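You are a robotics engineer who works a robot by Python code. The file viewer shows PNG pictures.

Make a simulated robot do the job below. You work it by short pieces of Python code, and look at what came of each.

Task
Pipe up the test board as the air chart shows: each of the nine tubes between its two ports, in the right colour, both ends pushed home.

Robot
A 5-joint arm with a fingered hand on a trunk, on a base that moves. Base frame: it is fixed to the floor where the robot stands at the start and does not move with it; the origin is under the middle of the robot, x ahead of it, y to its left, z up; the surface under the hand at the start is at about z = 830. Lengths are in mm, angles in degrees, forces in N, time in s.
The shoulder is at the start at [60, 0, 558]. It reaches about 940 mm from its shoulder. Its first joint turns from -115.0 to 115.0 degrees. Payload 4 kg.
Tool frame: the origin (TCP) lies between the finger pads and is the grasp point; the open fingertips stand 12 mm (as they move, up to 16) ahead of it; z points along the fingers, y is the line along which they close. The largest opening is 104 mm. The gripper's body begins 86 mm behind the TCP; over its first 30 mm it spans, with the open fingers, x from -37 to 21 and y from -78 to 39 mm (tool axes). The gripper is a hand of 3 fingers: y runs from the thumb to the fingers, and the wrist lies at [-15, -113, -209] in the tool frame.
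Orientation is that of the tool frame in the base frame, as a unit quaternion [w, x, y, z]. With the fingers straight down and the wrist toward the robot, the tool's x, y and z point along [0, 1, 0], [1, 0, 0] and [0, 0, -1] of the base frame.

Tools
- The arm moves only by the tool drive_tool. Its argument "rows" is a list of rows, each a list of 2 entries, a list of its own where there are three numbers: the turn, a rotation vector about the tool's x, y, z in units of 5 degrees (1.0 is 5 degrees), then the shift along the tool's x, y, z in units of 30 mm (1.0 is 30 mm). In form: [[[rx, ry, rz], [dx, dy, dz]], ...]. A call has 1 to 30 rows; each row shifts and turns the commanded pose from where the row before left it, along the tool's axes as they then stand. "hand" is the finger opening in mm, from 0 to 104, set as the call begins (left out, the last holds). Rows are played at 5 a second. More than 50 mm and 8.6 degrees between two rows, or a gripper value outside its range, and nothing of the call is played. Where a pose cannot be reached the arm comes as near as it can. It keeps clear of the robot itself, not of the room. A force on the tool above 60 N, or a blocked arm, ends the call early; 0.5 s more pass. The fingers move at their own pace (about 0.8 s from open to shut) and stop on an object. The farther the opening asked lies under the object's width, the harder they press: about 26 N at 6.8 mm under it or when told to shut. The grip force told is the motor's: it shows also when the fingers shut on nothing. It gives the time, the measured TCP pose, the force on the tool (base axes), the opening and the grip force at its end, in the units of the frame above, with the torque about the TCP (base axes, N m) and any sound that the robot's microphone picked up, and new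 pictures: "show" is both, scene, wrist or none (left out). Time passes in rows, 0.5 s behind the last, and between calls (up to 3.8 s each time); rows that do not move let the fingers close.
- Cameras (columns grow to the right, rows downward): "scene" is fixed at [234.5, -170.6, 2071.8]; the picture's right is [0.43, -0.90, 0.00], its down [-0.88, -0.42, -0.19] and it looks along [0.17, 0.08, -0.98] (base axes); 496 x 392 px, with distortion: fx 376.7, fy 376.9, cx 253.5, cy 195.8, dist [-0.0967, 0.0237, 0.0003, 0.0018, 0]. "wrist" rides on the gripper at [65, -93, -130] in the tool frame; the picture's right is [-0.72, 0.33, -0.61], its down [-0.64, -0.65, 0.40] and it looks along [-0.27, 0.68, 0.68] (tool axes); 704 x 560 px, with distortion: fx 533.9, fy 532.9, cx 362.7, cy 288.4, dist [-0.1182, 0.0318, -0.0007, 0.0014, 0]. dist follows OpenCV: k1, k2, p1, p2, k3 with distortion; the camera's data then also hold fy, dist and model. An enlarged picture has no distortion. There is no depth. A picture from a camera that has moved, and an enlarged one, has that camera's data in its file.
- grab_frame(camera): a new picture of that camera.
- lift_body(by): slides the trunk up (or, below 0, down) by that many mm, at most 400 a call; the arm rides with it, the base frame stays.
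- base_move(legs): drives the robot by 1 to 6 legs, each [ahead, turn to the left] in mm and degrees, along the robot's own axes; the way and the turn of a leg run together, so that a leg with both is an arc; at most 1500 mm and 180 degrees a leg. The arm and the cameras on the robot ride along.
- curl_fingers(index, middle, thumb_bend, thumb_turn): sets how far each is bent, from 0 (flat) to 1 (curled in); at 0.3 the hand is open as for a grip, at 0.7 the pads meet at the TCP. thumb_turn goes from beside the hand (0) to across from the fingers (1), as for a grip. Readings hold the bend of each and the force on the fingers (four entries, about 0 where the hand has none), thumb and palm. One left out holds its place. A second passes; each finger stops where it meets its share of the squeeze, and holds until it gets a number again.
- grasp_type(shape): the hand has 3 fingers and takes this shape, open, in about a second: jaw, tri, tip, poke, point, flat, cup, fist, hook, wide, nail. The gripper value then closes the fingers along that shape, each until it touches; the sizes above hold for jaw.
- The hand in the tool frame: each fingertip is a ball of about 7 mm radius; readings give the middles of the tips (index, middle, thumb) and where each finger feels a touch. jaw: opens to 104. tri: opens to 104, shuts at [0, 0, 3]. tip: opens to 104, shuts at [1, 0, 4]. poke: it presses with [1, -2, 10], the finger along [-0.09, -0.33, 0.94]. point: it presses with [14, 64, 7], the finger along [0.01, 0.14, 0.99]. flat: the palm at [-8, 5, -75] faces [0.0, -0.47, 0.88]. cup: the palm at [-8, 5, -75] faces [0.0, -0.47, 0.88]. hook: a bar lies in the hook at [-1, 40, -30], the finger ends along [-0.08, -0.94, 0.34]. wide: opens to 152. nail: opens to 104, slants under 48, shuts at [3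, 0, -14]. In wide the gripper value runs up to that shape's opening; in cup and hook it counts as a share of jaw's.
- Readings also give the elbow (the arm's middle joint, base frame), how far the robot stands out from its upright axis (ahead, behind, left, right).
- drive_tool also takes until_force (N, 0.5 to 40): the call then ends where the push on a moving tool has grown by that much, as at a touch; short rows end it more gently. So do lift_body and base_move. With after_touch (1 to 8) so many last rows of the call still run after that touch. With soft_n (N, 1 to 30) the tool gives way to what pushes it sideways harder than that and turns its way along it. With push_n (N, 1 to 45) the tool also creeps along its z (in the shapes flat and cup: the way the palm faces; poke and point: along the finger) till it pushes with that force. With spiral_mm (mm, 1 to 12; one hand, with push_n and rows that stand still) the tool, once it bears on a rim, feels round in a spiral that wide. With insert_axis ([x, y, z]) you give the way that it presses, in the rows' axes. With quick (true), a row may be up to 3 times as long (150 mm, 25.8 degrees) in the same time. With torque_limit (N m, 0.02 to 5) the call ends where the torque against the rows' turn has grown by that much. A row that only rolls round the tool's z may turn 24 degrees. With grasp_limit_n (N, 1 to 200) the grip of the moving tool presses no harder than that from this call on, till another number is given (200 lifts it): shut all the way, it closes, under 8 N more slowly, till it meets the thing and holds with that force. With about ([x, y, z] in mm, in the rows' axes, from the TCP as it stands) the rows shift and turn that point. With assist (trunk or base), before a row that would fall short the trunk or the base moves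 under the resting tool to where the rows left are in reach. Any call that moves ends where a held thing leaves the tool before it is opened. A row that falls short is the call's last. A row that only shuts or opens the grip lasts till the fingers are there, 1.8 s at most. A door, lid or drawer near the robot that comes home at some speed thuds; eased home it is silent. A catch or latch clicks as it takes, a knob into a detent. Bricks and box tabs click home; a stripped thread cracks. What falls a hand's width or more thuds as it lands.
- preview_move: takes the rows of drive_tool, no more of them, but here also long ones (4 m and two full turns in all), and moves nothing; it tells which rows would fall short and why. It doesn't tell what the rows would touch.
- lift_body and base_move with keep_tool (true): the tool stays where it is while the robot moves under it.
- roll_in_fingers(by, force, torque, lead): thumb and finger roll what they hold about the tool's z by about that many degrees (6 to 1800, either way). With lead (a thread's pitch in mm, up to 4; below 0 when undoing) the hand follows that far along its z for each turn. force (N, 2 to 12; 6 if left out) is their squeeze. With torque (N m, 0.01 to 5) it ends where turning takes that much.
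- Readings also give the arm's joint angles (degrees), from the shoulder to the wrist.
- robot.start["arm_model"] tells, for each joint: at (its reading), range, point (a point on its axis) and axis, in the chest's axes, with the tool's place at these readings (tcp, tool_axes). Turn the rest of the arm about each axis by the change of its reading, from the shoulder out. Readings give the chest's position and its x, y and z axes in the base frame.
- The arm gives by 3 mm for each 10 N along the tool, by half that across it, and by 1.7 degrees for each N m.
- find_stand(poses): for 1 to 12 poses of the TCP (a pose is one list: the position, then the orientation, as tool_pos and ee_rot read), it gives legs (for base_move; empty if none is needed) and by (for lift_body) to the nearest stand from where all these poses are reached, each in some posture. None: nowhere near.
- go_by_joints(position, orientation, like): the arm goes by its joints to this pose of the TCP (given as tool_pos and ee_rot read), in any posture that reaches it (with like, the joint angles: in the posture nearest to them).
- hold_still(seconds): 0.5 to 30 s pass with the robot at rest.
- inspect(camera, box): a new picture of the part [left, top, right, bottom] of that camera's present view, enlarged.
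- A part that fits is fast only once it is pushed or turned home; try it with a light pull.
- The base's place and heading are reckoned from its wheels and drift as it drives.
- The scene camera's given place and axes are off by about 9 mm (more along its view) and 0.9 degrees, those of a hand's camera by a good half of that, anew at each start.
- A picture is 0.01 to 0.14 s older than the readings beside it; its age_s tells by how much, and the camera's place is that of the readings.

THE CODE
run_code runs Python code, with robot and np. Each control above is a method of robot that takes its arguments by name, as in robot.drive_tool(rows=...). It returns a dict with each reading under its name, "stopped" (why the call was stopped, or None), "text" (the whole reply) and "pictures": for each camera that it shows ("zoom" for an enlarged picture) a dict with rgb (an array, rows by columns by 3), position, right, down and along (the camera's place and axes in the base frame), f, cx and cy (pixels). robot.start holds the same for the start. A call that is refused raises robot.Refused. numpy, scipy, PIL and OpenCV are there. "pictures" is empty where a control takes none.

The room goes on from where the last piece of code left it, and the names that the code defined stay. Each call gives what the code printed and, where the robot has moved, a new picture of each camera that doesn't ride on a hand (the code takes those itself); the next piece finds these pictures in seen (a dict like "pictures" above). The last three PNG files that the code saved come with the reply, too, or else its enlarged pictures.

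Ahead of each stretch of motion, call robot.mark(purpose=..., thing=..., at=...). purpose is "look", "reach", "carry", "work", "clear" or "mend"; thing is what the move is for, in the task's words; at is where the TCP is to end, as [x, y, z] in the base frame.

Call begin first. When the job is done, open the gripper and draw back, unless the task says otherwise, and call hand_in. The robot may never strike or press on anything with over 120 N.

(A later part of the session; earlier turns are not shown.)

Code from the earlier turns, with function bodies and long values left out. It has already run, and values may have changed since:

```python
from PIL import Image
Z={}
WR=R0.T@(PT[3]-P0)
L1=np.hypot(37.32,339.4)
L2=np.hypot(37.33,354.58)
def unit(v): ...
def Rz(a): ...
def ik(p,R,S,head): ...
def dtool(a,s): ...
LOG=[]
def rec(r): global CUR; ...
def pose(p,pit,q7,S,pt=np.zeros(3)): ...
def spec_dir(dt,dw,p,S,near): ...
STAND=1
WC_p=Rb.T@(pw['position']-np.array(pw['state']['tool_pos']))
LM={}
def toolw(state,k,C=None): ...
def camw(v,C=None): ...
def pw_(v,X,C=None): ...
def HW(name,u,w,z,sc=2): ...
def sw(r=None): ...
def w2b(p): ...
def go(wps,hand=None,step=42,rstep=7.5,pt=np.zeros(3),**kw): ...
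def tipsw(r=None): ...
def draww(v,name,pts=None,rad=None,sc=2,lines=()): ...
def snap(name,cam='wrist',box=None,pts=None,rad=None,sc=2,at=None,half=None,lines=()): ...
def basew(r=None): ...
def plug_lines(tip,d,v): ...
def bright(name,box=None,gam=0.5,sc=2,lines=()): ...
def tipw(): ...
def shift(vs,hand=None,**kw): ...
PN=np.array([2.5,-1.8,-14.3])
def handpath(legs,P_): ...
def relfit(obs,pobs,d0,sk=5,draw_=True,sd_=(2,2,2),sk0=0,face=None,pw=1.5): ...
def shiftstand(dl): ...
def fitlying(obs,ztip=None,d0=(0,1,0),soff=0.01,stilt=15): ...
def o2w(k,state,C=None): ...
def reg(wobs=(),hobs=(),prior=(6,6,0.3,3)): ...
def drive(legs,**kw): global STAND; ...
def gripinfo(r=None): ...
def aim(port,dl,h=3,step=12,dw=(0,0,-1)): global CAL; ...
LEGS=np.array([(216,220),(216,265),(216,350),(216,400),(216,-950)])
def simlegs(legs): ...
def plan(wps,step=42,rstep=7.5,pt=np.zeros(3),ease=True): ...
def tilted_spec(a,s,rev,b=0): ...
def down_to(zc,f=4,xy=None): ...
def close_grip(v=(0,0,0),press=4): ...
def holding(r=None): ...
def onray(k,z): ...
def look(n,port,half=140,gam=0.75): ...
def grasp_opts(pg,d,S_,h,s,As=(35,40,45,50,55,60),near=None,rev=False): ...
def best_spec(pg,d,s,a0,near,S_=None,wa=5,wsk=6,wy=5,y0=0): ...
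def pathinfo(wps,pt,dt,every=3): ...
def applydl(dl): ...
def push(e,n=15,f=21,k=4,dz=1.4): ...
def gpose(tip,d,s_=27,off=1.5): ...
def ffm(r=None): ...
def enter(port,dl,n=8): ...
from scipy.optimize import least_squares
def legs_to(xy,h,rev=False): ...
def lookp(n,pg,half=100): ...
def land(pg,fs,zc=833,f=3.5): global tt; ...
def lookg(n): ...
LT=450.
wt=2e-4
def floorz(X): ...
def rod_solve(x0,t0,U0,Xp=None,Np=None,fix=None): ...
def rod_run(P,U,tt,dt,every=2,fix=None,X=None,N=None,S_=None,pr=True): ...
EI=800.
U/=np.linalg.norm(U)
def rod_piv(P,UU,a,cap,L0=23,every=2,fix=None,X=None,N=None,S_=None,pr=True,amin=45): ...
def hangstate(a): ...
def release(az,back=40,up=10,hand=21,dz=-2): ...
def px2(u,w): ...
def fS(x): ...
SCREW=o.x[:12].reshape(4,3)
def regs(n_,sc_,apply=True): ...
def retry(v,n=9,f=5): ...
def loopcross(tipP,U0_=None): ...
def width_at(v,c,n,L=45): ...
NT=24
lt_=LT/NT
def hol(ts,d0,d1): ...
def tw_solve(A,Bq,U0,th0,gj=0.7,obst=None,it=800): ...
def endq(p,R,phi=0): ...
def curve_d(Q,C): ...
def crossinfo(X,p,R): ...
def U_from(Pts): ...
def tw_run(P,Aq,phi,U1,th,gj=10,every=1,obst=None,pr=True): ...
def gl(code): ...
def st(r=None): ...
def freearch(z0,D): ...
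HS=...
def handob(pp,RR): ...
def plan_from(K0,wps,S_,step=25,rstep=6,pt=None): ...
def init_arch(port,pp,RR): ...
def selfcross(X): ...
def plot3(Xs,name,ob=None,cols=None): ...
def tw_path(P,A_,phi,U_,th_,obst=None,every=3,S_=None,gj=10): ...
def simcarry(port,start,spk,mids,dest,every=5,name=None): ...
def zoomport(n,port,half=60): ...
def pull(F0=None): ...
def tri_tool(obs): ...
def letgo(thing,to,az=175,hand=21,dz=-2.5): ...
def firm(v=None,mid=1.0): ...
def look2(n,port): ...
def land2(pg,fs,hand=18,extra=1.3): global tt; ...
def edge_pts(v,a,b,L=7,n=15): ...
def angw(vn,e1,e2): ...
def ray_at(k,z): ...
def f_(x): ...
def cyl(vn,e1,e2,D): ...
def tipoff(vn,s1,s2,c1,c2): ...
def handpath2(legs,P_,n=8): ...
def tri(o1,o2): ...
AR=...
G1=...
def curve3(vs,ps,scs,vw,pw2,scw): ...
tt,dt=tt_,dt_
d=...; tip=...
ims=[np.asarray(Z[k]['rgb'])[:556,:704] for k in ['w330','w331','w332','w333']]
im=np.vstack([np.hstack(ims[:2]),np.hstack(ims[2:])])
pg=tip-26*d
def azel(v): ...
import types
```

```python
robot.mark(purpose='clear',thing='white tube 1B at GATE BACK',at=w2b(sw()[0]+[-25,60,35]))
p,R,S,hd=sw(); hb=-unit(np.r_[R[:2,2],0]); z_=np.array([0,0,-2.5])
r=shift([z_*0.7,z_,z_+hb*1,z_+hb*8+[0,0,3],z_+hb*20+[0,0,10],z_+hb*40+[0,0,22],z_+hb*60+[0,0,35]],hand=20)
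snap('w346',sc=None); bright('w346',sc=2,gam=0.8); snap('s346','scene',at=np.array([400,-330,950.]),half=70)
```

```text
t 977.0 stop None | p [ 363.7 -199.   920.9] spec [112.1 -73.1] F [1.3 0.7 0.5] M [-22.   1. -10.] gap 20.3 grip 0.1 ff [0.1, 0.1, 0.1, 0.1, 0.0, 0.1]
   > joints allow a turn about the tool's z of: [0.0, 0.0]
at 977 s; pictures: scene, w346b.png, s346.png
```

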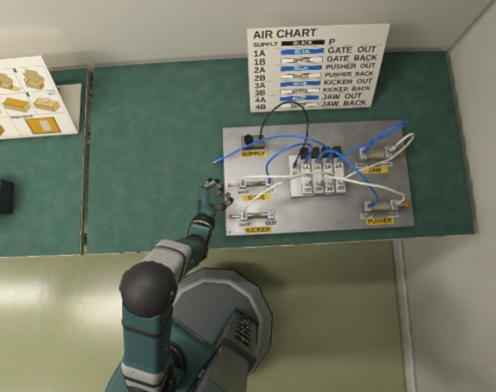

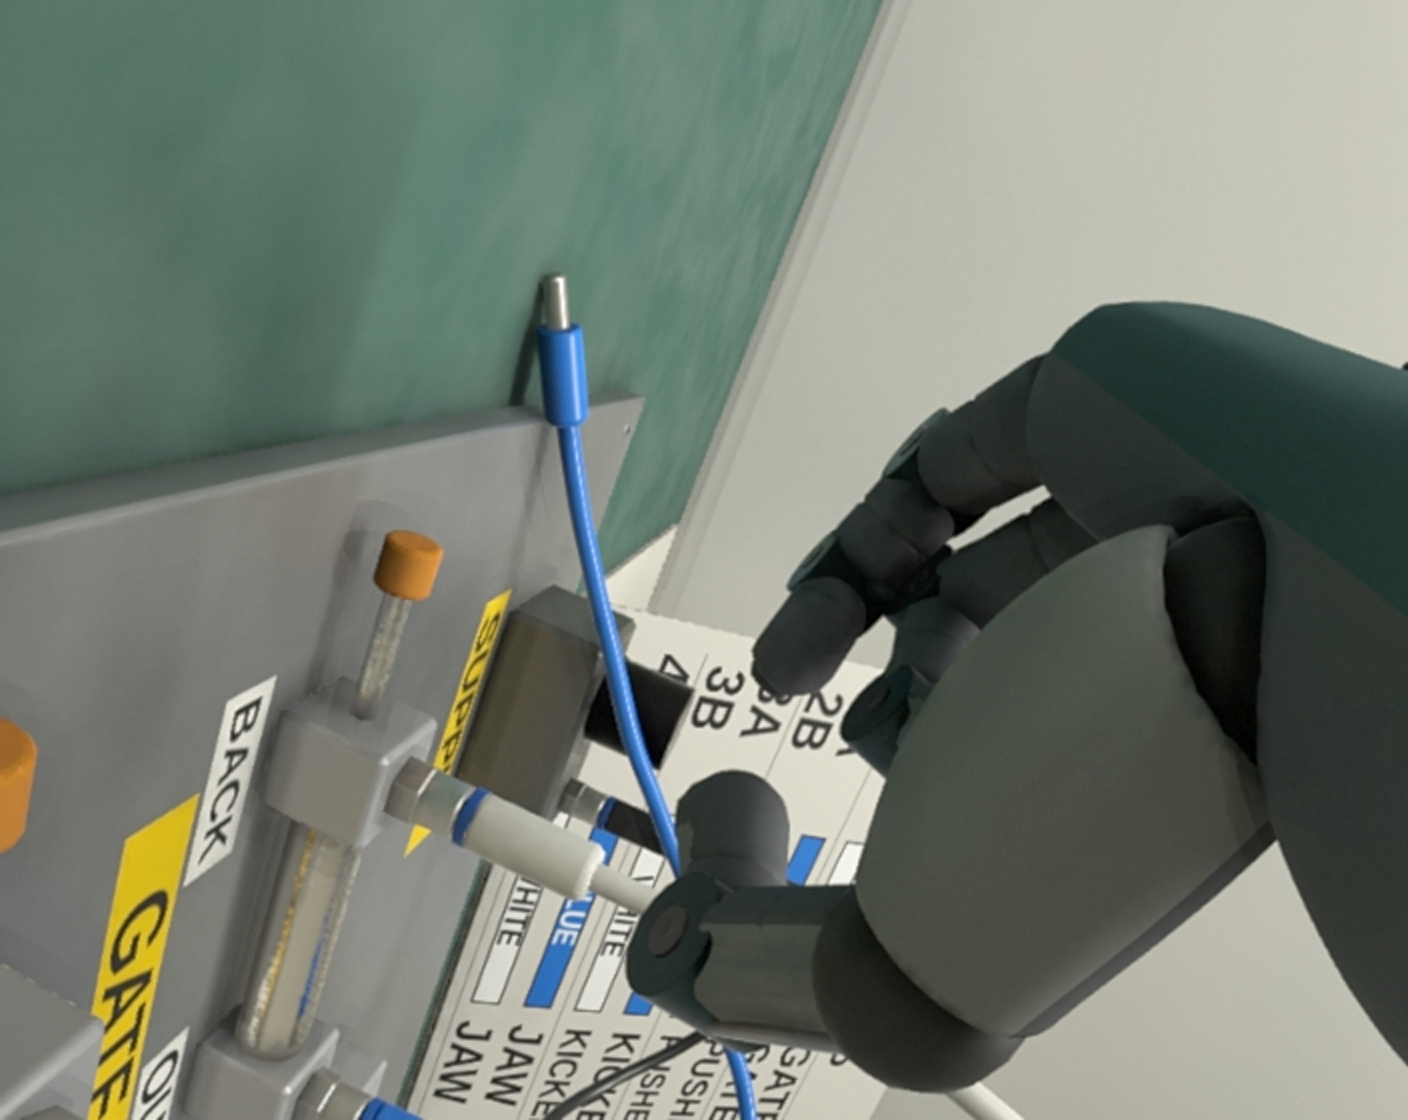

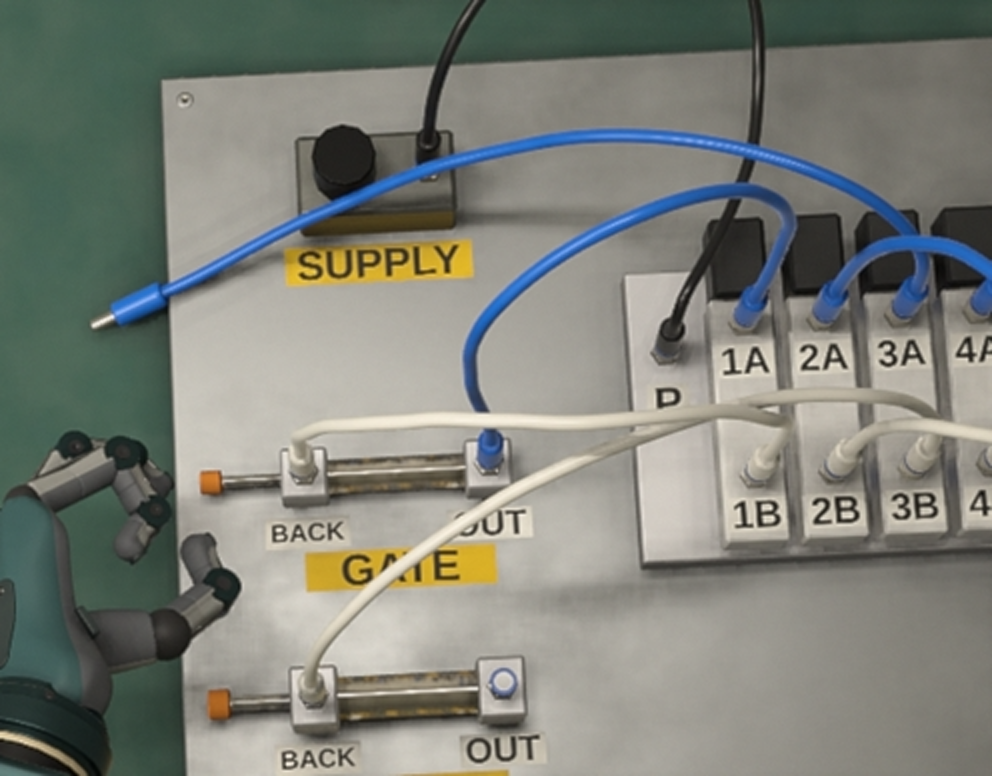

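```python
def fitarch(x0,t0,x1,t1,obs,L=None,n=24,hgt=170,sL=5):
    s_=np.linspace(0,1,n+1)[:,None]; X0=x0+(x1-x0)*(0.5-0.5*np.cos(np.pi*s_))+np.array([0,0,hgt])*np.sin(np.pi*s_)**0.8
    def f(x):
        X=np.vstack([x0,x.reshape(-1,3),x1]); D=np.diff(X,axis=0); l=np.linalg.norm(D,axis=1); t=np.vstack([t0,D/l[:,None],t1]); e=[(np.diff(t,axis=0)*8).ravel(),(l-l.mean())*1.0]
        if L: e.append([(l.sum()-L)/sL])
        for vn,pts,sc in obs:
            Q=pw_(Z[vn],X); 
            for u,w in pts:
                q=np.array([(u+0.5)/sc-0.5,(w+0.5)/sc-0.5]); a=Q[:-1]; b=np.diff(Q,axis=0); k=np.clip(((q-a)*b).sum(1)/((b*b).sum(1)+1e-9),0,1); r=a+b*k[:,None]-q; i=np.argmin((r*r).sum(1)); e.append(r[i]/(2.0 if Z[vn]['cam']=='scene' else 4))
        return np.concatenate(e)
    s=least_squares(f,X0[1:-1].ravel(),max_nfev=80); X=np.vstack([x0,s.x.reshape(-1,3),x1]); print('cost %.1f len %.0f top'%(s.cost,np.linalg.norm(np.diff(X,axis=0),axis=1).sum()),np.round(X[np.argmax(X[:,2])])); return X
up=np.array([0,0,1.]); P26=lambda k:LM[k]+26*up
T1B=fitarch(P26('B1'),up,P26('GB'),-up,[('s346',[(308,431),(350,424),(420,420),(500,423),(580,424),(660,417),(720,412),(765,417),(784,428)],2)],L=470)
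T3B=fitarch(P26('B3'),up,P26('KB'),-up,[('s346',[(322,648),(360,600),(420,553),(500,498),(580,457),(660,428),(790,398),(850,395),(900,401),(932,418)],2)],L=470)
T1A=fitarch(P26('A1'),up,P26('GO'),-up,[('s346',[(478,400),(470,360),(490,312),(540,268),(620,220),(700,192),(750,190),(785,212),(787,240),(770,275)],2)],L=470)
T3A=fitarch(P26('A3'),up,tip-40*d,d,[('s346',[(220,269),(300,223),(400,177),(500,147),(600,135),(700,142),(780,160),(850,190),(905,230),(921,265)],2)],L=470,hgt=120)
for X in (T1B,T3B,T1A,T3A): print(X[::2].round().astype(int).tolist())
v=Z['w346']; draww(v,'w346f',sc=2,lines=[X for X in (T1B,T3A,T1A)]) if False else None
```

```text
cost 18.1 len 469 top [ 350. -356. 1093.]
cost 13.5 len 470 top [ 354. -389. 1067.]
cost 25.4 len 469 top [ 422. -367. 1109.]
cost 14.9 len 470 top [ 480. -428. 1021.]
[[370, -449, 925], [368, -449, 964], [365, -445, 1003], [361, -432, 1039], [357, -408, 1070], [352, -375, 1089], [351, -336, 1092], [357, -300, 1080], [364, -272, 1054], [371, -255, 1020], [378, -246, 982], [383, -243, 944], [386, -243, 904]]
[[370, -522, 925], [371, -516, 964], [371, -501, 1000], [370, -476, 1030], [366, -444, 1052], [358, -408, 1065], [348, -370, 1067], [336, -334, 1059], [321, -303, 1041], [308, -277, 1015], [296, -257, 983], [286, -246, 947], [281, -243, 908]]
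[[442, -450, 925], [443, -452, 964], [444, -452, 1003], [445, -446, 1042], [443, -430, 1078], [435, -403, 1103], [422, -367, 1109], [408, -336, 1092], [398, -318, 1059], [391, -315, 1021], [388, -320, 982], [387, -326, 943], [386, -329, 904]]
[[442, -522, 925], [447, -516, 963], [457, -496, 995], [469, -465, 1015], [480, -428, 1021], [490, -391, 1014], [496, -357, 997], [500, -326, 973], [501, -298, 946], [500, -270, 918], [496, -243, 890], [489, -214, 865], [480, -180, 847]]
at 977 s; pictures: none, as the robot has not moved
```

```python
HS2=HS.copy(); HS2[15:21,3]=[24,26,27,30,35,38]
def dens(X,k=4): return np.vstack([X[i]+(X[i+1]-X[i])*w for i in range(len(X)-1) for w in np.arange(k)/k]+[X[-1]])
def armob(pp,RR,S_,hd_):
    ho=np.c_[pp+HS2[:,:3]@RR.T,HS2[:,3]]; q,_=ik(pp,RR,S_,hd_)
    if q is None: return ho
    W=pp+RR@WR; r=W-S_; er=unit(np.r_[r[:2],0]); a=np.radians(q[1]+q[2]); fd=er*np.sin(a)+up*np.cos(a)
    return np.vstack([ho]+[np.r_[W-fd*l,40] for l in range(25,330,25)])
def gapto(ho,X):
    Xd=dens(X); G=np.linalg.norm(Xd[:,None]-ho[None,:,:3],axis=2)-ho[:,3]-3; i,j=np.unravel_index(np.argmin(G),G.shape); return round(G.min()),int(j)
pg=tip-26*d+[0,0,1.5]
for br in (5,10,15,20,25,30,35):
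    S_=np.r_[pg[:2]-700*np.array([np.cos(np.radians(br)),np.sin(np.radians(br))]),1130]
    for pit in (135,145,155,165):
        o=least_squares(lambda q:[np.degrees(np.arctan2(*(pose(pg,pit,q[0],S_,PN)[1].T@d)[[0,2]]))-53],[25]); pp,RR=pose(pg,pit,o.x[0],S_,PN); dl_=RR.T@d; ho=armob(pp,RR,S_,60)
        print(br,pit,'q7 %.0f skew %.0f'%(o.x[0],np.degrees(np.arcsin(dl_[1]))),'y',azel(RR[:,1]),'z',azel(RR[:,2]),'gap1B',gapto(ho,T1B),'3B',gapto(ho,T3B),'wrist',np.round(pp+RR@WR))
```

```text
5 135 q7 25 skew -33 y [-17.3   4.9] z [ 57.8 -71.7] gap1B (10, 19) 3B (30, 23) wrist [ 333. -202. 1014.]
5 145 q7 23 skew -28 y [-15.6  -4.1] z [ 91.6 -76.3] gap1B (16, 20) 3B (52, 23) wrist [ 366. -200. 1037.]
5 155 q7 22 skew -24 y [-14.8 -13.4] z [130.1 -73.8] gap1B (29, 23) 3B (73, 24) wrist [ 402. -198. 1054.]
5 165 q7 21 skew -19 y [-15.3 -22.9] z [150.2 -66.5] gap1B (44, 24) 3B (85, 26) wrist [ 439. -196. 1064.]
10 135 q7 26 skew -29 y [-12.9   4.7] z [ 63.1 -71.3] gap1B (0, 19) 3B (20, 23) wrist [ 336. -215. 1014.]
10 145 q7 25 skew -25 y [-11.9  -4.4] z [ 95.4 -75.4] gap1B (7, 20) 3B (44, 23) wrist [ 368. -210. 1037.]
10 155 q7 24 skew -21 y [-12.  -13.8] z [130.6 -72.9] gap1B (22, 23) 3B (66, 25) wrist [ 403. -205. 1054.]
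10 165 q7 25 skew -18 y [-13.4 -23.2] z [150.  -65.9] gap1B (37, 25) 3B (78, 26) wrist [ 441. -200. 1064.]
15 135 q7 26 skew -25 y [-8.2  4.6] z [ 68.3 -71. ] gap1B (-10, 19) 3B (10, 23) wrist [ 341. -227. 1014.]
15 145 q7 26 skew -21 y [-8.1 -4.7] z [ 99.3 -74.5] gap1B (-3, 20) 3B (36, 24) wrist [ 372. -220. 1036.]
15 155 q7 27 skew -18 y [ -9.1 -14.1] z [131.6 -72. ] gap1B (16, 23) 3B (58, 25) wrist [ 406. -212. 1053.]
15 165 q7 28 skew -16 y [-11.5 -23.5] z [149.9 -65.4] gap1B (30, 25) 3B (71, 26) wrist [ 442. -205. 1063.]
20 135 q7 27 skew -20 y [-3.5  4.5] z [ 73.4 -70.8] gap1B (-19, 19) 3B (2, 23) wrist [ 347. -239. 1013.]
20 145 q7 28 skew -18 y [-4.2 -5. ] z [103.3 -73.7] gap1B (-11, 20) 3B (29, 24) wrist [ 376. -229. 1036.]
20 155 q7 29 skew -16 y [ -6.1 -14.5] z [132.8 -71. ] gap1B (9, 24) 3B (51, 25) wrist [ 409. -219. 1052.]
20 165 q7 32 skew -14 y [ -9.6 -23.9] z [150.1 -64.7] gap1B (24, 25) 3B (64, 27) wrist [ 444. -209. 1063.]
25 135 q7 27 skew -16 y [1.4 4.5] z [ 78.5 -70.8] gap1B (-26, 19) 3B (-5, 24) wrist [ 353. -250. 1013.]
25 145 q7 29 skew -14 y [-0.2 -5.3] z [107.4 -73. ] gap1B (-20, 23) 3B (23, 24) wrist [ 382. -238. 1036.]
25 155 q7 32 skew -13 y [ -3.1 -15. ] z [134.4 -70.1] gap1B (3, 24) 3B (46, 25) wrist [ 413. -226. 1052.]
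25 165 q7 35 skew -13 y [ -7.7 -24.3] z [150.4 -64. ] gap1B (18, 26) 3B (58, 27) wrist [ 446. -213. 1062.]
30 135 q7 27 skew -11 y [6.4 4.5] z [ 83.4 -70.8] gap1B (-29, 20) 3B (-10, 24) wrist [ 361. -260. 1013.]
30 145 q7 30 skew -10 y [ 3.9 -5.5] z [111.6 -72.3] gap1B (-27, 23) 3B (19, 25) wrist [ 388. -247. 1035.]
30 155 q7 34 skew -10 y [ -0.1 -15.4] z [136.3 -69.2] gap1B (-2, 25) 3B (41, 26) wrist [ 418. -232. 1051.]
30 165 q7 39 skew -11 y [ -5.8 -24.8] z [150.9 -63.3] gap1B (13, 26) 3B (53, 27) wrist [ 449. -217. 1062.]
35 135 q7 27 skew -6 y [11.6  4.5] z [ 88.3 -70.9] gap1B (-25, 20) 3B (-12, 24) wrist [ 369. -270. 1014.]
35 145 q7 31 skew -6 y [ 8.  -5.8] z [115.9 -71.7] gap1B (-31, 24) 3B (14, 25) wrist [ 395. -255. 1035.]
35 155 q7 36 skew -7 y [  2.9 -15.9] z [138.3 -68.2] gap1B (-6, 25) 3B (37, 26) wrist [ 423. -238. 1051.]
35 165 q7 42 skew -9 y [ -4.  -25.3] z [151.4 -62.5] gap1B (10, 26) 3B (50, 27) wrist [ 452. -221. 1061.]
at 977 s; pictures: none, as the robot has not moved
```

```python
for i in range(300,434):
    r=LOG[i]
    if i>0 and (abs(r['grip_force']-LOG[i-1]['grip_force'])>3.5 or abs(r['finger_gap']-LOG[i-1]['finger_gap'])>1.5):
        p,R=toolw(r,STAND); f=np.array(r['fingertips']); t=r.get('touch'); c=(f[0]+f[2])/2
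        tc=[None if (not t or t[k] is None) else np.round(np.array(t[k])-f[k],0).tolist() for k in (0,1,2)]
        print(i,r['clock'],'z %.1f'%(p+R@PN)[2],'tilt %.0f yel %.0f'%(np.degrees(np.arccos(-R[2,2])),np.degrees(np.arcsin(R[2,1]))),'Fz',r['wrist_force'][2],'gap',r['finger_gap'],'grip',r['grip_force'],'ff',r['finger forces'][0],r['finger forces'][1],r['finger forces'][4],'cz %.1f'%c[2],tc)
```

```text
301 686.4 z 838.5 tilt 16 yel -0 Fz -0.3 gap 6.5 grip 4.3 ff 5.4 0.0 6.6 cz -16.1 [[-1.0, -5.0, 1.0], None, [2.0, 2.0, 2.0]]
302 688.3 z 836.4 tilt 33 yel -0 Fz 1.6 gap 9.1 grip 0.2 ff 0.5 0.0 2.6 cz -14.9 [[-2.0, -6.0, 1.0], None, [-0.0, 2.0, 6.0]]
303 689.2 z 835.9 tilt 33 yel -0 Fz 1.2 gap 5.2 grip 14.4 ff 9.7 0.0 11.7 cz -15.7 [[-1.0, -3.0, 0.0], None, [1.0, 3.0, 2.0]]
304 689.8 z 836.4 tilt 33 yel -0 Fz 1.5 gap 3.8 grip 19.4 ff 13.7 0.0 17.6 cz -15.2 [[-1.0, -4.0, 0.0], None, [0.0, 3.0, 4.0]]
305 690.3 z 836.4 tilt 33 yel -0 Fz 2.3 gap 3.0 grip 26.1 ff 21.6 0.0 24.4 cz -15.5 [[-1.0, -3.0, 1.0], None, [0.0, 3.0, 2.0]]
306 691.4 z 834.5 tilt 33 yel -0 Fz 0.5 gap 1.9 grip 22.3 ff 21.6 0.0 22.4 cz -15.2 [[-0.0, -3.0, -2.0], None, [0.0, 2.0, 1.0]]
307 692.6 z 837.9 tilt 33 yel -0 Fz 1.3 gap 17.4 grip 2.5 ff 1.1 0.0 0.3 cz -14.2 [[-4.0, -4.0, -1.0], None, [5.0, 4.0, 7.0]]
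308 693.8 z 840.0 tilt 24 yel 1 Fz -0.2 gap 15.4 grip 0.1 ff 0.0 0.0 0.1 cz -15.1 [None, None, None]
310 696.1 z 837.8 tilt 18 yel 0 Fz 0.2 gap 9.1 grip 2.7 ff 1.9 0.1 1.6 cz -15.2 [[-1.0, -5.0, 0.0], None, [0.0, 6.0, 2.0]]
311 697.0 z 837.6 tilt 18 yel 0 Fz 0.8 gap 7.9 grip 14.1 ff 10.1 0.1 9.1 cz -15.3 [[-2.0, -5.0, 3.0], None, [1.0, 5.0, 3.0]]
322 713.4 z 924.9 tilt 71 yel 2 Fz 0.1 gap 21.8 grip 0.0 ff 0.1 0.0 0.0 cz -14.4 [None, None, None]
325 724.6 z 866.5 tilt 41 yel -1 Fz -0.5 gap 17.0 grip 0.1 ff 0.1 0.1 0.0 cz -13.8 [None, None, None]
328 728.1 z 834.9 tilt 40 yel -1 Fz 2.7 gap 9.6 grip 10.5 ff 12.4 0.1 11.4 cz -15.6 [[-0.0, -4.0, 2.0], None, [1.0, 5.0, 2.0]]
329 728.8 z 835.1 tilt 40 yel -1 Fz 2.1 gap 7.9 grip 26.5 ff 21.3 0.0 21.2 cz -15.2 [[2.0, -5.0, 4.0], None, [1.0, 6.0, 4.0]]
330 729.9 z 835.1 tilt 40 yel -1 Fz 1.9 gap 6.2 grip 21.3 ff 21.5 0.0 21.5 cz -15.2 [[2.0, -4.0, 4.0], None, [1.0, 5.0, 4.0]]
338 761.7 z 944.7 tilt 71 yel 4 Fz 0.6 gap 20.0 grip 0.0 ff 0.0 0.1 0.1 cz -13.8 [None, None, None]
339 765.4 z 879.1 tilt 2 yel 2 Fz -0.8 gap 17.7 grip 0.1 ff 0.0 0.0 0.1 cz -13.6 [None, None, None]
343 769.6 z 848.9 tilt 2 yel 1 Fz 0.2 gap 10.0 grip 13.2 ff 12.9 0.0 12.5 cz -15.8 [[-2.0, -6.0, 6.0], None, [-4.0, 5.0, 7.0]]
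344 770.9 z 845.6 tilt 2 yel 2 Fz 3.2 gap 15.6 grip 0.0 ff 0.0 0.0 2.3 cz -14.4 [None, None, [-4.0, -2.0, 8.0]]
345 771.9 z 842.5 tilt 2 yel 2 Fz 1.1 gap 9.1 grip 6.7 ff 8.6 0.1 8.3 cz -16.0 [[1.0, -4.0, 2.0], None, [-0.0, 5.0, 1.0]]
346 772.8 z 842.3 tilt 1 yel 1 Fz 0.2 gap 7.4 grip 11.7 ff 16.2 0.0 16.0 cz -15.1 [[0.0, -4.0, 2.0], None, [0.0, 5.0, 2.0]]
348 774.0 z 842.5 tilt 1 yel 1 Fz 1.2 gap 10.3 grip 0.1 ff 0.4 0.0 0.6 cz -15.0 [[-1.0, -7.0, 1.0], None, [0.0, 5.0, 4.0]]
350 775.4 z 842.4 tilt 1 yel 1 Fz 0.7 gap 8.7 grip 11.6 ff 7.5 0.1 7.6 cz -14.9 [[0.0, -4.0, 1.0], None, [-1.0, 6.0, 1.0]]
352 777.5 z 841.2 tilt 2 yel 2 Fz 1.1 gap 6.6 grip 20.8 ff 17.7 0.1 17.5 cz -14.8 [[0.0, -3.0, 1.0], None, [0.0, 4.0, 3.0]]
353 777.9 z 841.3 tilt 2 yel 2 Fz 2.0 gap 6.6 grip 11.6 ff 11.8 0.1 11.6 cz -15.1 [[0.0, -3.0, 2.0], None, [-1.0, 5.0, 2.0]]
355 781.2 z 843.6 tilt 2 yel 2 Fz -0.4 gap 12.6 grip 0.1 ff 0.0 0.0 0.1 cz -14.0 [None, None, None]
356 781.9 z 843.8 tilt 2 yel 2 Fz 0.0 gap 11.3 grip 13.3 ff 6.1 0.1 6.5 cz -15.9 [[1.0, -5.0, -0.0], None, [1.0, 6.0, -1.0]]
357 783.1 z 847.2 tilt 2 yel 2 Fz 0.2 gap 14.5 grip 0.1 ff 0.0 0.1 0.0 cz -13.8 [None, None, None]
360 786.0 z 846.0 tilt 2 yel 2 Fz 0.7 gap 9.1 grip 6.0 ff 6.6 0.1 6.6 cz -15.3 [[-1.0, -5.0, 6.0], None, [-3.0, 6.0, 6.0]]
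361 787.4 z 843.2 tilt 2 yel 2 Fz -1.0 gap 12.9 grip 0.1 ff 0.0 0.0 0.0 cz -14.3 [None, None, None]
362 788.1 z 843.2 tilt 2 yel 2 Fz -0.6 gap 10.9 grip 12.0 ff 6.1 0.0 6.2 cz -15.3 [[-0.0, -6.0, 1.0], None, [-1.0, 6.0, -1.0]]
363 789.0 z 843.1 tilt 2 yel 2 Fz -1.0 gap 7.7 grip 25.8 ff 21.3 0.0 20.5 cz -15.6 [[0.0, -4.0, 2.0], None, [-0.0, 6.0, 1.0]]
364 789.9 z 843.2 tilt 2 yel 2 Fz -0.3 gap 5.2 grip 21.3 ff 21.6 0.0 20.9 cz -15.1 [[-0.0, -3.0, 1.0], None, [-1.0, 6.0, 2.0]]
372 804.4 z 928.5 tilt 71 yel 3 Fz 0.9 gap 21.6 grip 0.1 ff 0.0 0.0 0.0 cz -14.7 [None, None, None]
375 816.4 z 881.3 tilt 39 yel -5 Fz -0.2 gap 70.4 grip 0.1 ff 0.0 0.0 0.0 cz 2.6 [None, None, None]
378 822.4 z 866.6 tilt 36 yel -1 Fz 0.3 gap 18.0 grip 0.1 ff 0.1 0.1 0.1 cz -14.5 [None, None, None]
381 826.0 z 835.9 tilt 36 yel -1 Fz 1.7 gap 9.7 grip 6.3 ff 8.5 0.0 7.1 cz -15.9 [[1.0, -4.0, 2.0], None, [-2.0, 6.0, 2.0]]
382 826.7 z 835.9 tilt 36 yel -1 Fz 0.7 gap 8.4 grip 20.8 ff 15.4 0.1 15.0 cz -15.4 [[1.0, -6.0, 5.0], None, [4.0, 6.0, 5.0]]
383 827.2 z 835.8 tilt 36 yel -1 Fz 2.8 gap 7.2 grip 25.8 ff 23.6 0.1 22.1 cz -15.3 [[-2.0, -3.0, 2.0], None, [1.0, 5.0, 3.0]]
384 828.2 z 835.7 tilt 36 yel -1 Fz 2.1 gap 5.0 grip 23.0 ff 23.5 0.0 21.8 cz -15.1 [[-1.0, -4.0, 1.0], None, [1.0, 5.0, 3.0]]
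397 875.7 z 912.3 tilt 70 yel -1 Fz 0.1 gap 22.0 grip 0.1 ff 0.1 0.0 0.1 cz -14.3 [None, None, None]
398 880.0 z 883.8 tilt 29 yel -0 Fz 0.6 gap 17.7 grip 0.0 ff 0.1 0.1 0.0 cz -14.8 [None, None, None]
401 884.5 z 845.5 tilt 29 yel -0 Fz 2.0 gap 9.3 grip 6.6 ff 7.2 0.0 7.5 cz -16.1 [[-1.0, -5.0, 3.0], None, [1.0, 4.0, 4.0]]
402 885.3 z 845.7 tilt 29 yel -0 Fz 2.3 gap 7.2 grip 25.5 ff 21.5 0.0 21.5 cz -15.1 [[-0.0, -4.0, 2.0], None, [1.0, 5.0, 5.0]]
410 900.8 z 928.2 tilt 65 yel 3 Fz 0.1 gap 17.7 grip 0.1 ff 0.0 0.0 0.0 cz -14.3 [None, None, None]
416 917.4 z 836.4 tilt 41 yel -1 Fz 2.4 gap 10.0 grip 13.5 ff 10.8 0.1 13.1 cz -16.2 [[2.0, -5.0, 6.0], None, [-0.0, 5.0, 4.0]]
417 918.1 z 834.7 tilt 41 yel -1 Fz 3.7 gap 8.4 grip 26.0 ff 22.8 0.0 22.8 cz -15.2 [[1.0, -4.0, 5.0], None, [1.0, 5.0, 4.0]]
418 919.0 z 834.7 tilt 41 yel -1 Fz 3.7 gap 5.9 grip 22.5 ff 22.5 0.1 22.9 cz -15.2 [[1.0, -4.0, 4.0], None, [0.0, 5.0, 4.0]]
427 948.0 z 920.7 tilt 64 yel 3 Fz -0.4 gap 19.5 grip 0.0 ff 0.1 0.0 0.0 cz -14.3 [None, None, None]
431 956.5 z 836.2 tilt 34 yel -0 Fz 2.8 gap 9.8 grip 9.4 ff 11.9 0.1 13.1 cz -15.2 [[2.0, -4.0, 3.0], None, [2.0, 5.0, 5.0]]
432 957.2 z 836.5 tilt 34 yel -0 Fz 3.3 gap 7.8 grip 25.8 ff 20.7 0.0 21.6 cz -15.6 [[2.0, -4.0, 6.0], None, [2.0, 5.0, 5.0]]
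433 958.2 z 836.7 tilt 34 yel -0 Fz 3.1 gap 6.0 grip 21.7 ff 21.7 0.0 21.9 cz -15.5 [[0.0, -5.0, 4.0], None, [2.0, 5.0, 6.0]]
at 977 s; pictures: none, as the robot has not moved
```

```python
print(U,CUR['fingertips'],CUR['trunk travel left (down, up)'])
for c,h in [((-190,-530),76),((-185,-550),76),((-170,-530),76)]:
    S_=np.r_[np.array(c)+60*np.array([np.cos(np.radians(h)),np.sin(np.radians(h))]),1130]; r_=pg-S_
    lg=legs_to(list(c),h,True); print(c,h,'bearing %.1f dist %.0f'%(np.degrees(np.arctan2(r_[1],r_[0])),np.hypot(*r_[:2])),lg,simlegs(lg))
    for pit in (152,156):
        o=least_squares(lambda q:[np.degrees(np.arctan2(*(pose(pg,pit,q[0],S_,PN)[1].T@d)[[0,2]]))-55],[25]); pp,RR=pose(pg,pit,o.x[0],S_,PN); dl_=RR.T@d; ho=armob(pp,RR,S_,h)
        print('  ',pit,'q7 %.0f skew %.0f'%(o.x[0],np.degrees(np.arcsin(dl_[1]))),'y',azel(RR[:,1]),'z',azel(RR[:,2]),'gap1B',gapto(ho,T1B),'J',np.round(ik(pp,RR,S_,h)[0]))
    for dtt in (dl_,dtool(62,1)):
        t_=PN+26*dtt; v=spec_dir(dtt,(0,0,-1),LM['KO'],S_,(108,-75)); pp,RR=pose(LM['KO']+[0,0,-14],v[0],v[1],S_,t_); ho=armob(pp,RR,S_,h)
        print('   KO',np.round(v,1),'J',np.round(ik(pp,RR,S_,h)[0]),'y',azel(RR[:,1]),'z',azel(RR[:,2]),'gap3B',gapto(ho,T3B),'cam',np.round(pp+RR@WC_p),'wrist',np.round(pp+RR@WR))
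```

```text
[0.  0.6 0.8] [[2.3, 17.0, -14.2], [-9.4, -3.5, -46.9], [2.1, -17.6, -15.1]] [-643.0, 347.0]
(-190, -530) 76 bearing 25.0 dist 720 [[-250.0, 56.5], [-250.0, -32.7]] (array([-189.8, -529.9]), np.float64(76.0), array([-175.3, -471.7]), ('edge gap', 154, 'leg/wall gap', 171))
   152 q7 28 skew -11 y [  0.3 -11.6] z [131.2 -72.7] gap1B (-5, 24) J [53. 66. 62. 24. 28.]
   156 q7 29 skew -11 y [ -1.1 -15.4] z [140.6 -70.6] gap1B (3, 24) J [53. 68. 56. 32. 29.]
   KO [109.7 -58.7   0. ] J [ 57.  43. 140. -73. -59.] y [63.2 10.8] z [-19.3 -34.3] gap3B (32, 4) cam [ 121. -351.  893.] wrist [  87. -380.  997.]
   KO [112.  -72.3   0. ] J [ 56.  42. 140. -70. -72.] y [69.5 -0. ] z [-20.5 -28. ] gap3B (33, 3) cam [ 123. -367.  894.] wrist [  88. -376. 1001.]
(-185, -550) 76 bearing 26.6 dist 724 [[-260.6, 57.9], [-260.6, -34.1]] (array([-184.8, -549.9]), np.float64(76.0), array([-170.4, -491.7]), ('edge gap', 148, 'leg/wall gap', 160))
   152 q7 29 skew -10 y [  1.4 -11.7] z [132.  -72.4] gap1B (-8, 24) J [52. 67. 60. 25. 29.]
   156 q7 30 skew -10 y [ -0.2 -15.6] z [141.  -70.3] gap1B (0, 25) J [52. 69. 55. 33. 30.]
   KO [110.3 -59.4   0. ] J [ 54.  42. 140. -72. -59.] y [65.9  9.9] z [-17.2 -34.4] gap3B (34, 4) cam [ 122. -358.  894.] wrist [  91. -388.  999.]
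   KO [112.  -72.3   0. ] J [ 54.  42. 140. -70. -72.] y [71.9 -0. ] z [-18.1 -28. ] gap3B (35, 3) cam [ 125. -373.  894.] wrist [  91. -384. 1001.]
(-170, -530) 76 bearing 25.7 dist 701 [[-251.0, 61.2], [-251.0, -37.4]] (array([-169.9, -529.9]), np.float64(76.0), array([-155.4, -471.7]), ('edge gap', 129, 'leg/wall gap', 171))
   152 q7 28 skew -11 y [  0.7 -11.6] z [131.5 -72.6] gap1B (-4, 24) J [53. 63. 68. 21. 28.]
   156 q7 29 skew -10 y [ -0.7 -15.5] z [140.8 -70.5] gap1B (5, 24) J [53. 64. 64. 28. 29.]
   KO [109.9 -59.    0. ] J [ 56.  43. 143. -76. -59.] y [64.1 10.5] z [-18.7 -34.3] gap3B (33, 4) cam [ 121. -353.  893.] wrist [  88. -383.  998.]
   KO [112.  -72.3   0. ] J [ 55.  42. 143. -73. -72.] y [70.3 -0. ] z [-19.7 -28. ] gap3B (34, 3) cam [ 124. -369.  894.] wrist [  89. -379. 1001.]
at 977 s; pictures: none, as the robot has not moved
```

```python
cF,hF=np.array([-190,-525.]),76; SF=np.r_[cF+60*np.array([np.cos(np.radians(hF)),np.sin(np.radians(hF))]),1130]
lg=legs_to(list(cF),hF,True); c0,h0=basew()
PF=pg+[-30,70,100]; P0=np.r_[c0,0]+Rz(h0-hF)@(PF-np.r_[cF,0]); print(lg,PF,P0)
p,R,S,hd=sw(); g=p+R@PN
wps=[(g+[10,70,35],118,-55),(P0,154,29)]
pathinfo(wps,PN,dt)
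pp,RR=pose(P0,154,29,S,PN); print(np.round(handpath2(lg,P0))); print(np.round(handpath2(lg,pp+RR@WR)))
print(min(gapto(armob(a,b,S,hd),X)[0] for a,b in plan(wps,pt=PN) for X in (T1B,T3B,T3A)))
```

```text
[[-247.4, 56.4], [-247.4, -32.6]] [446.5 -97.5 943.8] [594.4  87.9 943.8]
pt [ 366.1 -114.3  960.3] spec [118. -54.] plug az 91 el -72 y az 29 el 7 cam [221. -47. 985.] wr [ 191.  -65. 1093.] J [ 64.  25. 137. -44.]
pt [397.3 -45.7 960. ] spec [127. -31.] plug az 94 el -51 y az 20 el 11 cam [ 263.   20. 1022.] wr [ 240.  -32. 1120.] J [ 57.  24. 129. -27.]
pt [451.6  15.6 957.7] spec [136.  -9.] plug az 91 el -34 y az 7 el 6 cam [ 340.   78. 1058.] wr [ 319.    2. 1140.] J [ 52.  30. 114.  -8.]
pt [525.1  62.8 951.8] spec [146.  13.] plug az 83 el -21 y az -7 el -4 cam [ 449.  121. 1082.] wr [ 421.   33. 1150.] J [49. 42. 89. 15.]
pt [594.4  87.9 943.8] spec [154.  29.] plug az 73 el -15 y az -19 el -14 cam [ 552.  141. 1091.] wr [ 514.   52. 1151.] J [48. 58. 59. 37.]
pt [594.4  87.9 943.8] spec [154.  29.] plug az 73 el -15 y az -19 el -14 cam [ 552.  141. 1091.] wr [ 514.   52. 1151.] J [48. 58. 59. 37.]
15 rows
[[527. 191. 944.]
 [441. 279. 944.]
 [340. 349. 944.]
 [226. 397. 944.]
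 [106. 422. 944.]
 [197. 335. 944.]
 [277. 239. 944.]
 [346. 133. 944.]
 [403.  21. 944.]
 [446. -97. 944.]]
[[ 455.  140. 1151.]
 [ 380.  215. 1151.]
 [ 292.  274. 1151.]
 [ 195.  315. 1151.]
 [  91.  335. 1151.]
 [ 172.  251. 1151.]
 [ 243.  157. 1151.]
 [ 303.   56. 1151.]
 [ 351.  -51. 1151.]
 [ 387. -162. 1151.]]
68
at 977 s; pictures: none, as the robot has not moved
```

```python
robot.mark(purpose='reach',thing='free plug of the blue tube from 3A',at=w2b(pg))
r=go(wps,hand=17.5,pt=PN)
r=drive(lg)
p,R,S,hd=sw(); g=p+R@PN; print(g,S)
snap('w347',sc=None); bright('w347',sc=2,gam=0.8,lines=plug_lines(tip,d,Z['w347'])); snap('s347','scene',at=(g+pg)/2,half=42,pts=tipsw()[[0,2]],rad=7)
```

```text
t 980.5 stop None | p [593.9  88.7 926.6] spec [154.3  29.1] F [-0.7  0.5  0.2] M [-45.   2.  10.] gap 17.9 grip 0.1 ff [0.0, 0.1, 0.0, 0.0, 0.1, 0.0]
   > joints allow a turn about the tool's z of: [0.0, 0.0]
plan (array([-189.7, -524.8]), np.float64(76.0), array([-175.3, -466.6]), ('edge gap', 154, 'leg/wall gap', 171))
t 985.2 stop None | p [ 450.  -100.1  927.4] spec [154.   29.1] F [ 0.7 -0.2 -0.4] M [-10. -18.  10.] gap 17.9 grip 0.0 ff [0.0, 0.0, 0.0, 0.1, 0.0, 0.1]
(array([-188.6, -523.7]), np.float64(75.59164383604217))
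[ 451.7 -100.7  941.9] [-173.7 -465.6 1129. ]
at 985 s; pictures: scene, w347b.png, s347.png
```

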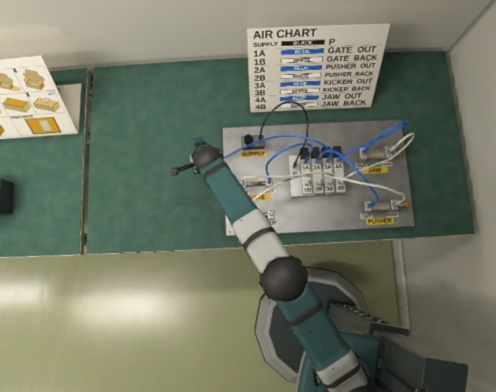

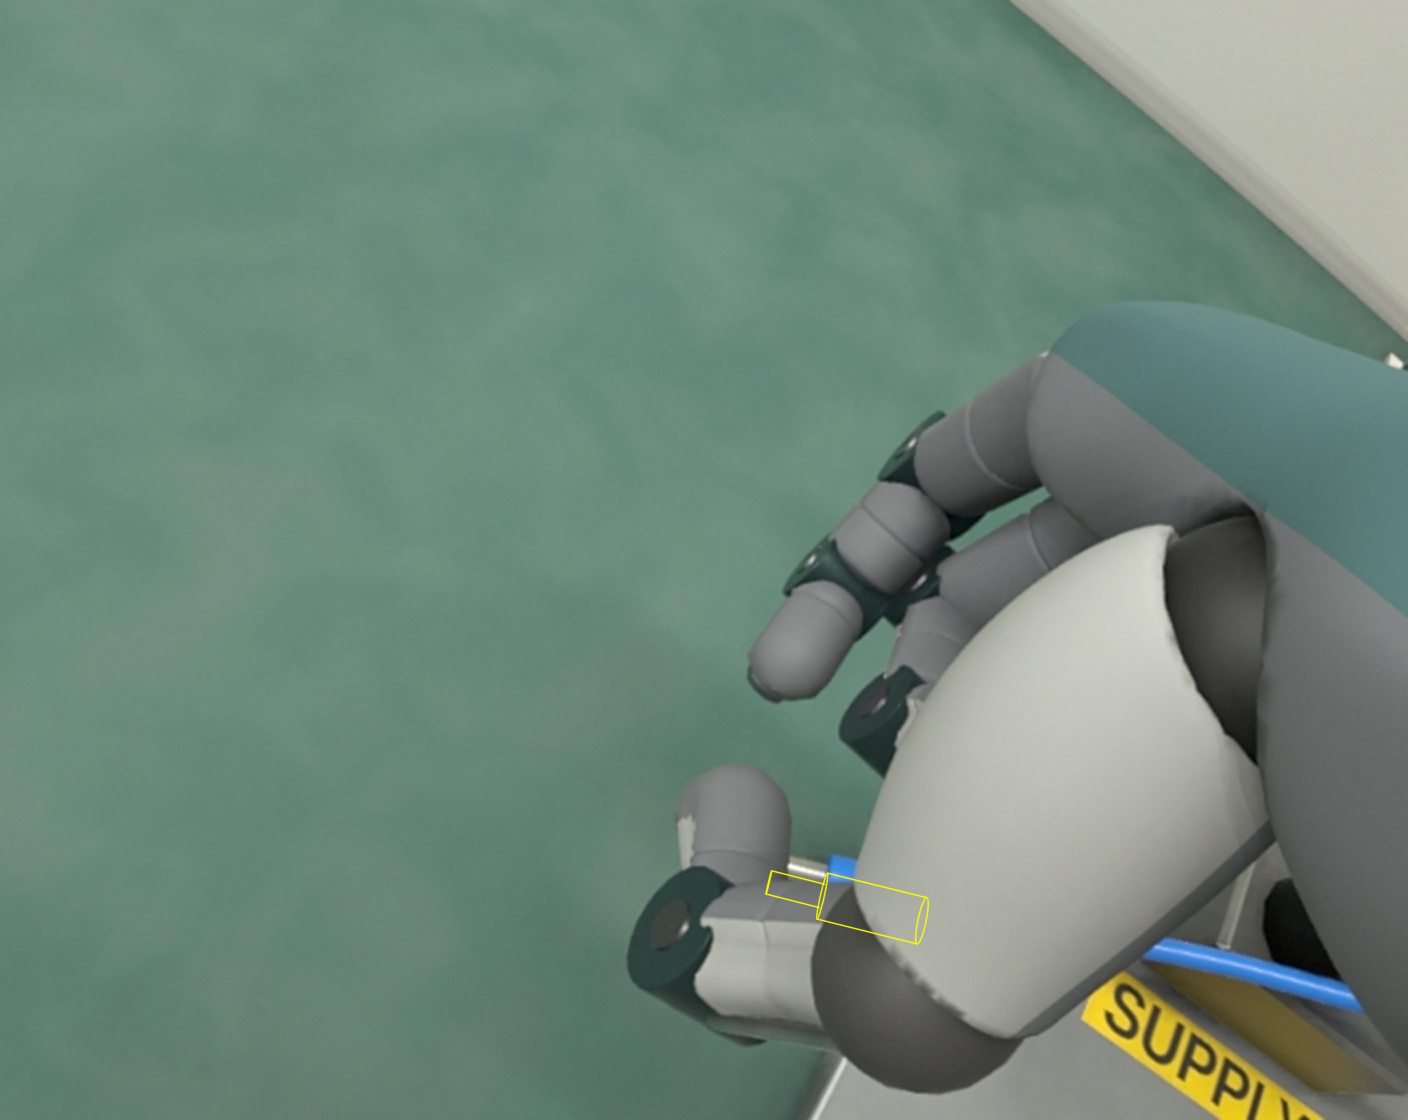

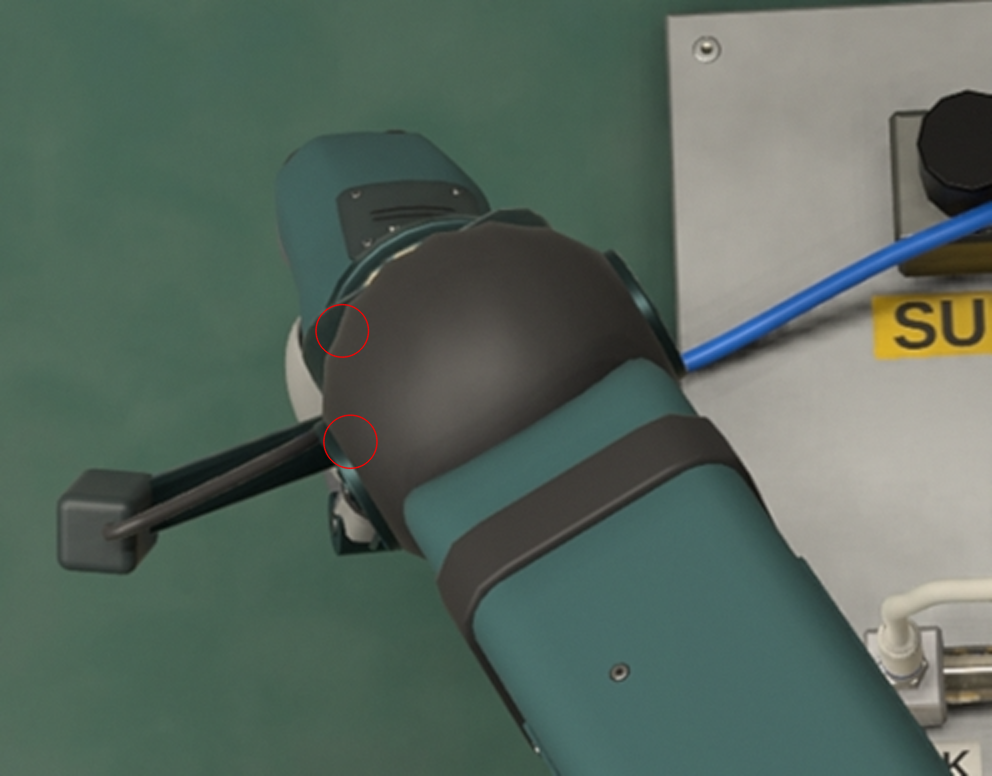

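```python
snap('w348',box=[360,390,460,469],sc=None); bright('w348',sc=1,gam=0.8,lines=plug_lines(tip,d,Z['w348']))
print(SCREW); v=Z['s347']; p,R=toolw(v['state'],v['stand']); print(pw_(v,[p+R@WR,p+R@WC_p])*2, {i:pw_(v,p+R@SCREW[i])[0]*2 for i in (SCREW if isinstance(SCREW,dict) else range(len(SCREW)))})
```

```text
[[   3.3    1.2 -115.5]
 [ -21.4    2.  -115.7]
 [   2.8  -23.8 -134. ]
 [ -22.2  -23.  -134.2]]
[[506.3 383.1]
 [117.3 476.9]] {0: array([363.8, 171.1]), 1: array([465.1, 167.6]), 2: array([376.7, 217.4]), 3: array([481.6, 213.7])}
at 985 s; pictures: w348b.png
```

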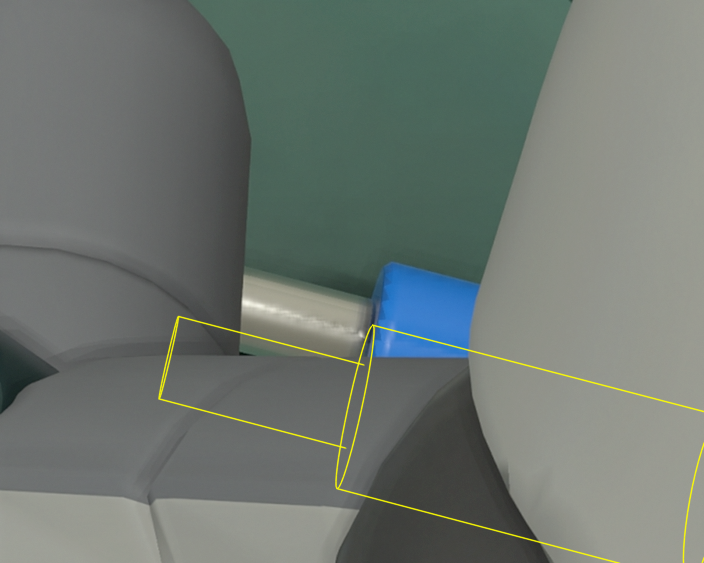

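```python
regs('s347',{0:(357,195),1:(456,192),2:(368,243)})
print(pw_(Z['w348'],tip-14*d))
p,R,S,hd=sw(); pg=tip-27*d
pit=155; o=least_squares(lambda q:[np.degrees(np.arctan2(*(pose(pg,pit,q[0],S,PN)[1].T@d)[[0,2]]))-55],[25]); q7=o.x[0]; pp,RR=pose(pg,pit,q7,S,PN); print(q7,RR.T@d)
hv=pg-RR[:,2]*8+[0,0,20]-RR[:,1]*3
wps=[(hv+[-6,22,22],pit,q7),(hv,pit,q7)]
print([gapto(armob(a,b,S,hd),T1B) for a,b in plan(wps,pt=PN,step=25)])
r=go(wps,pt=PN,step=25)
lookp(349,pg,half=80)
```

```text
screws: hand shift [-6.   2.3] res [-0.7  0.3  0.5 -0.   0.1 -0.2]
[[414.4 353.1]]
28.487130993393023 [ 0.8 -0.2  0.6]
[(92, 23), (76, 24), (59, 24), (41, 24), (24, 24), (17, 24)]
t 986.8 stop None | p [ 473.  -169.8  855.2] spec [155.   28.2] F [-0.4 -0.5  0.4] M [  0.   0. -10.] gap 17.9 grip 0.2 ff [0.1, 0.0, 0.1, 0.0, 0.0, 0.1]
   > joints allow a turn about the tool's z of: [0.0, 0.0]
at 987 s; pictures: scene, w349b.png, s349.png
```

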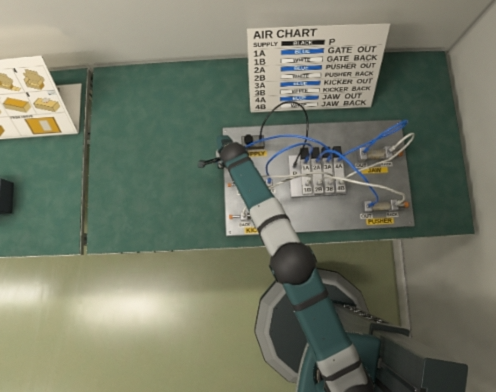

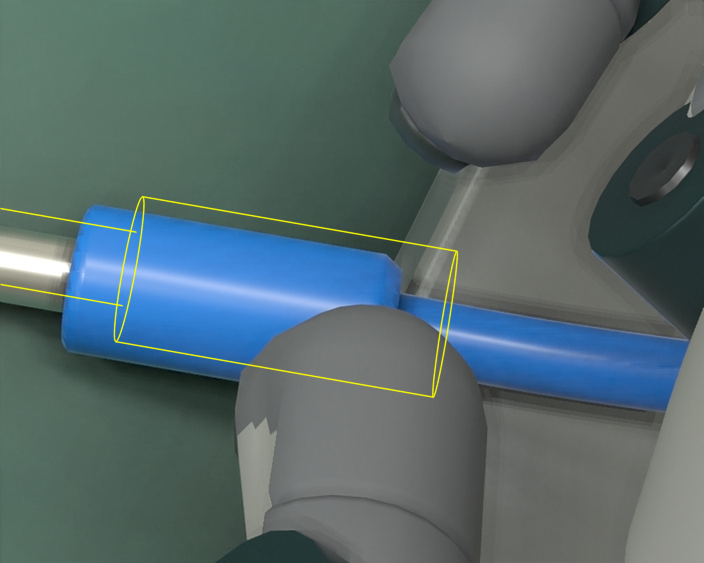

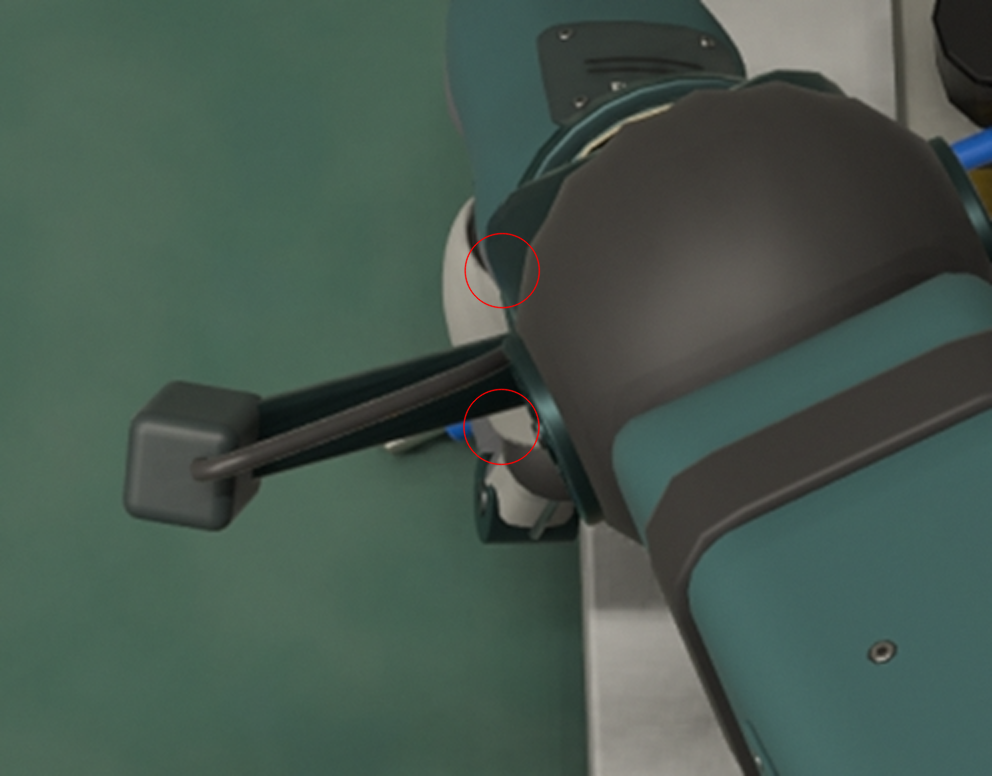

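```python
print(pw_(Z['s349'],tip)*2, pw_(Z['w349'],tipsw()[[0,2]]), pw_(Z['w349'],[tip-14*d,tip-40*d]))
regs('s349',{0:(566,35),1:(708,43),2:(580,103)},apply=False)
snap('w350',at=pg,half=130,sc=None); draww(Z['w350'],'w350',pts=tipsw()[[0,2]],rad=7,sc=2,lines=plug_lines(tip,d,Z['w350'])+[np.array([[430,-181.8,838],[560,-181.8,838]])])
```

```text
[[383.9 439.3]] [[498.3  68.9]
 [360.5 431.8]] [[129.  268.4]
 [444.5 323.3]]
screws: hand shift [ 2.3 -0. ] res [-0.2  0.6 -0.6  0.1  0.8 -0.7]
at 987 s; pictures: w350.png
```

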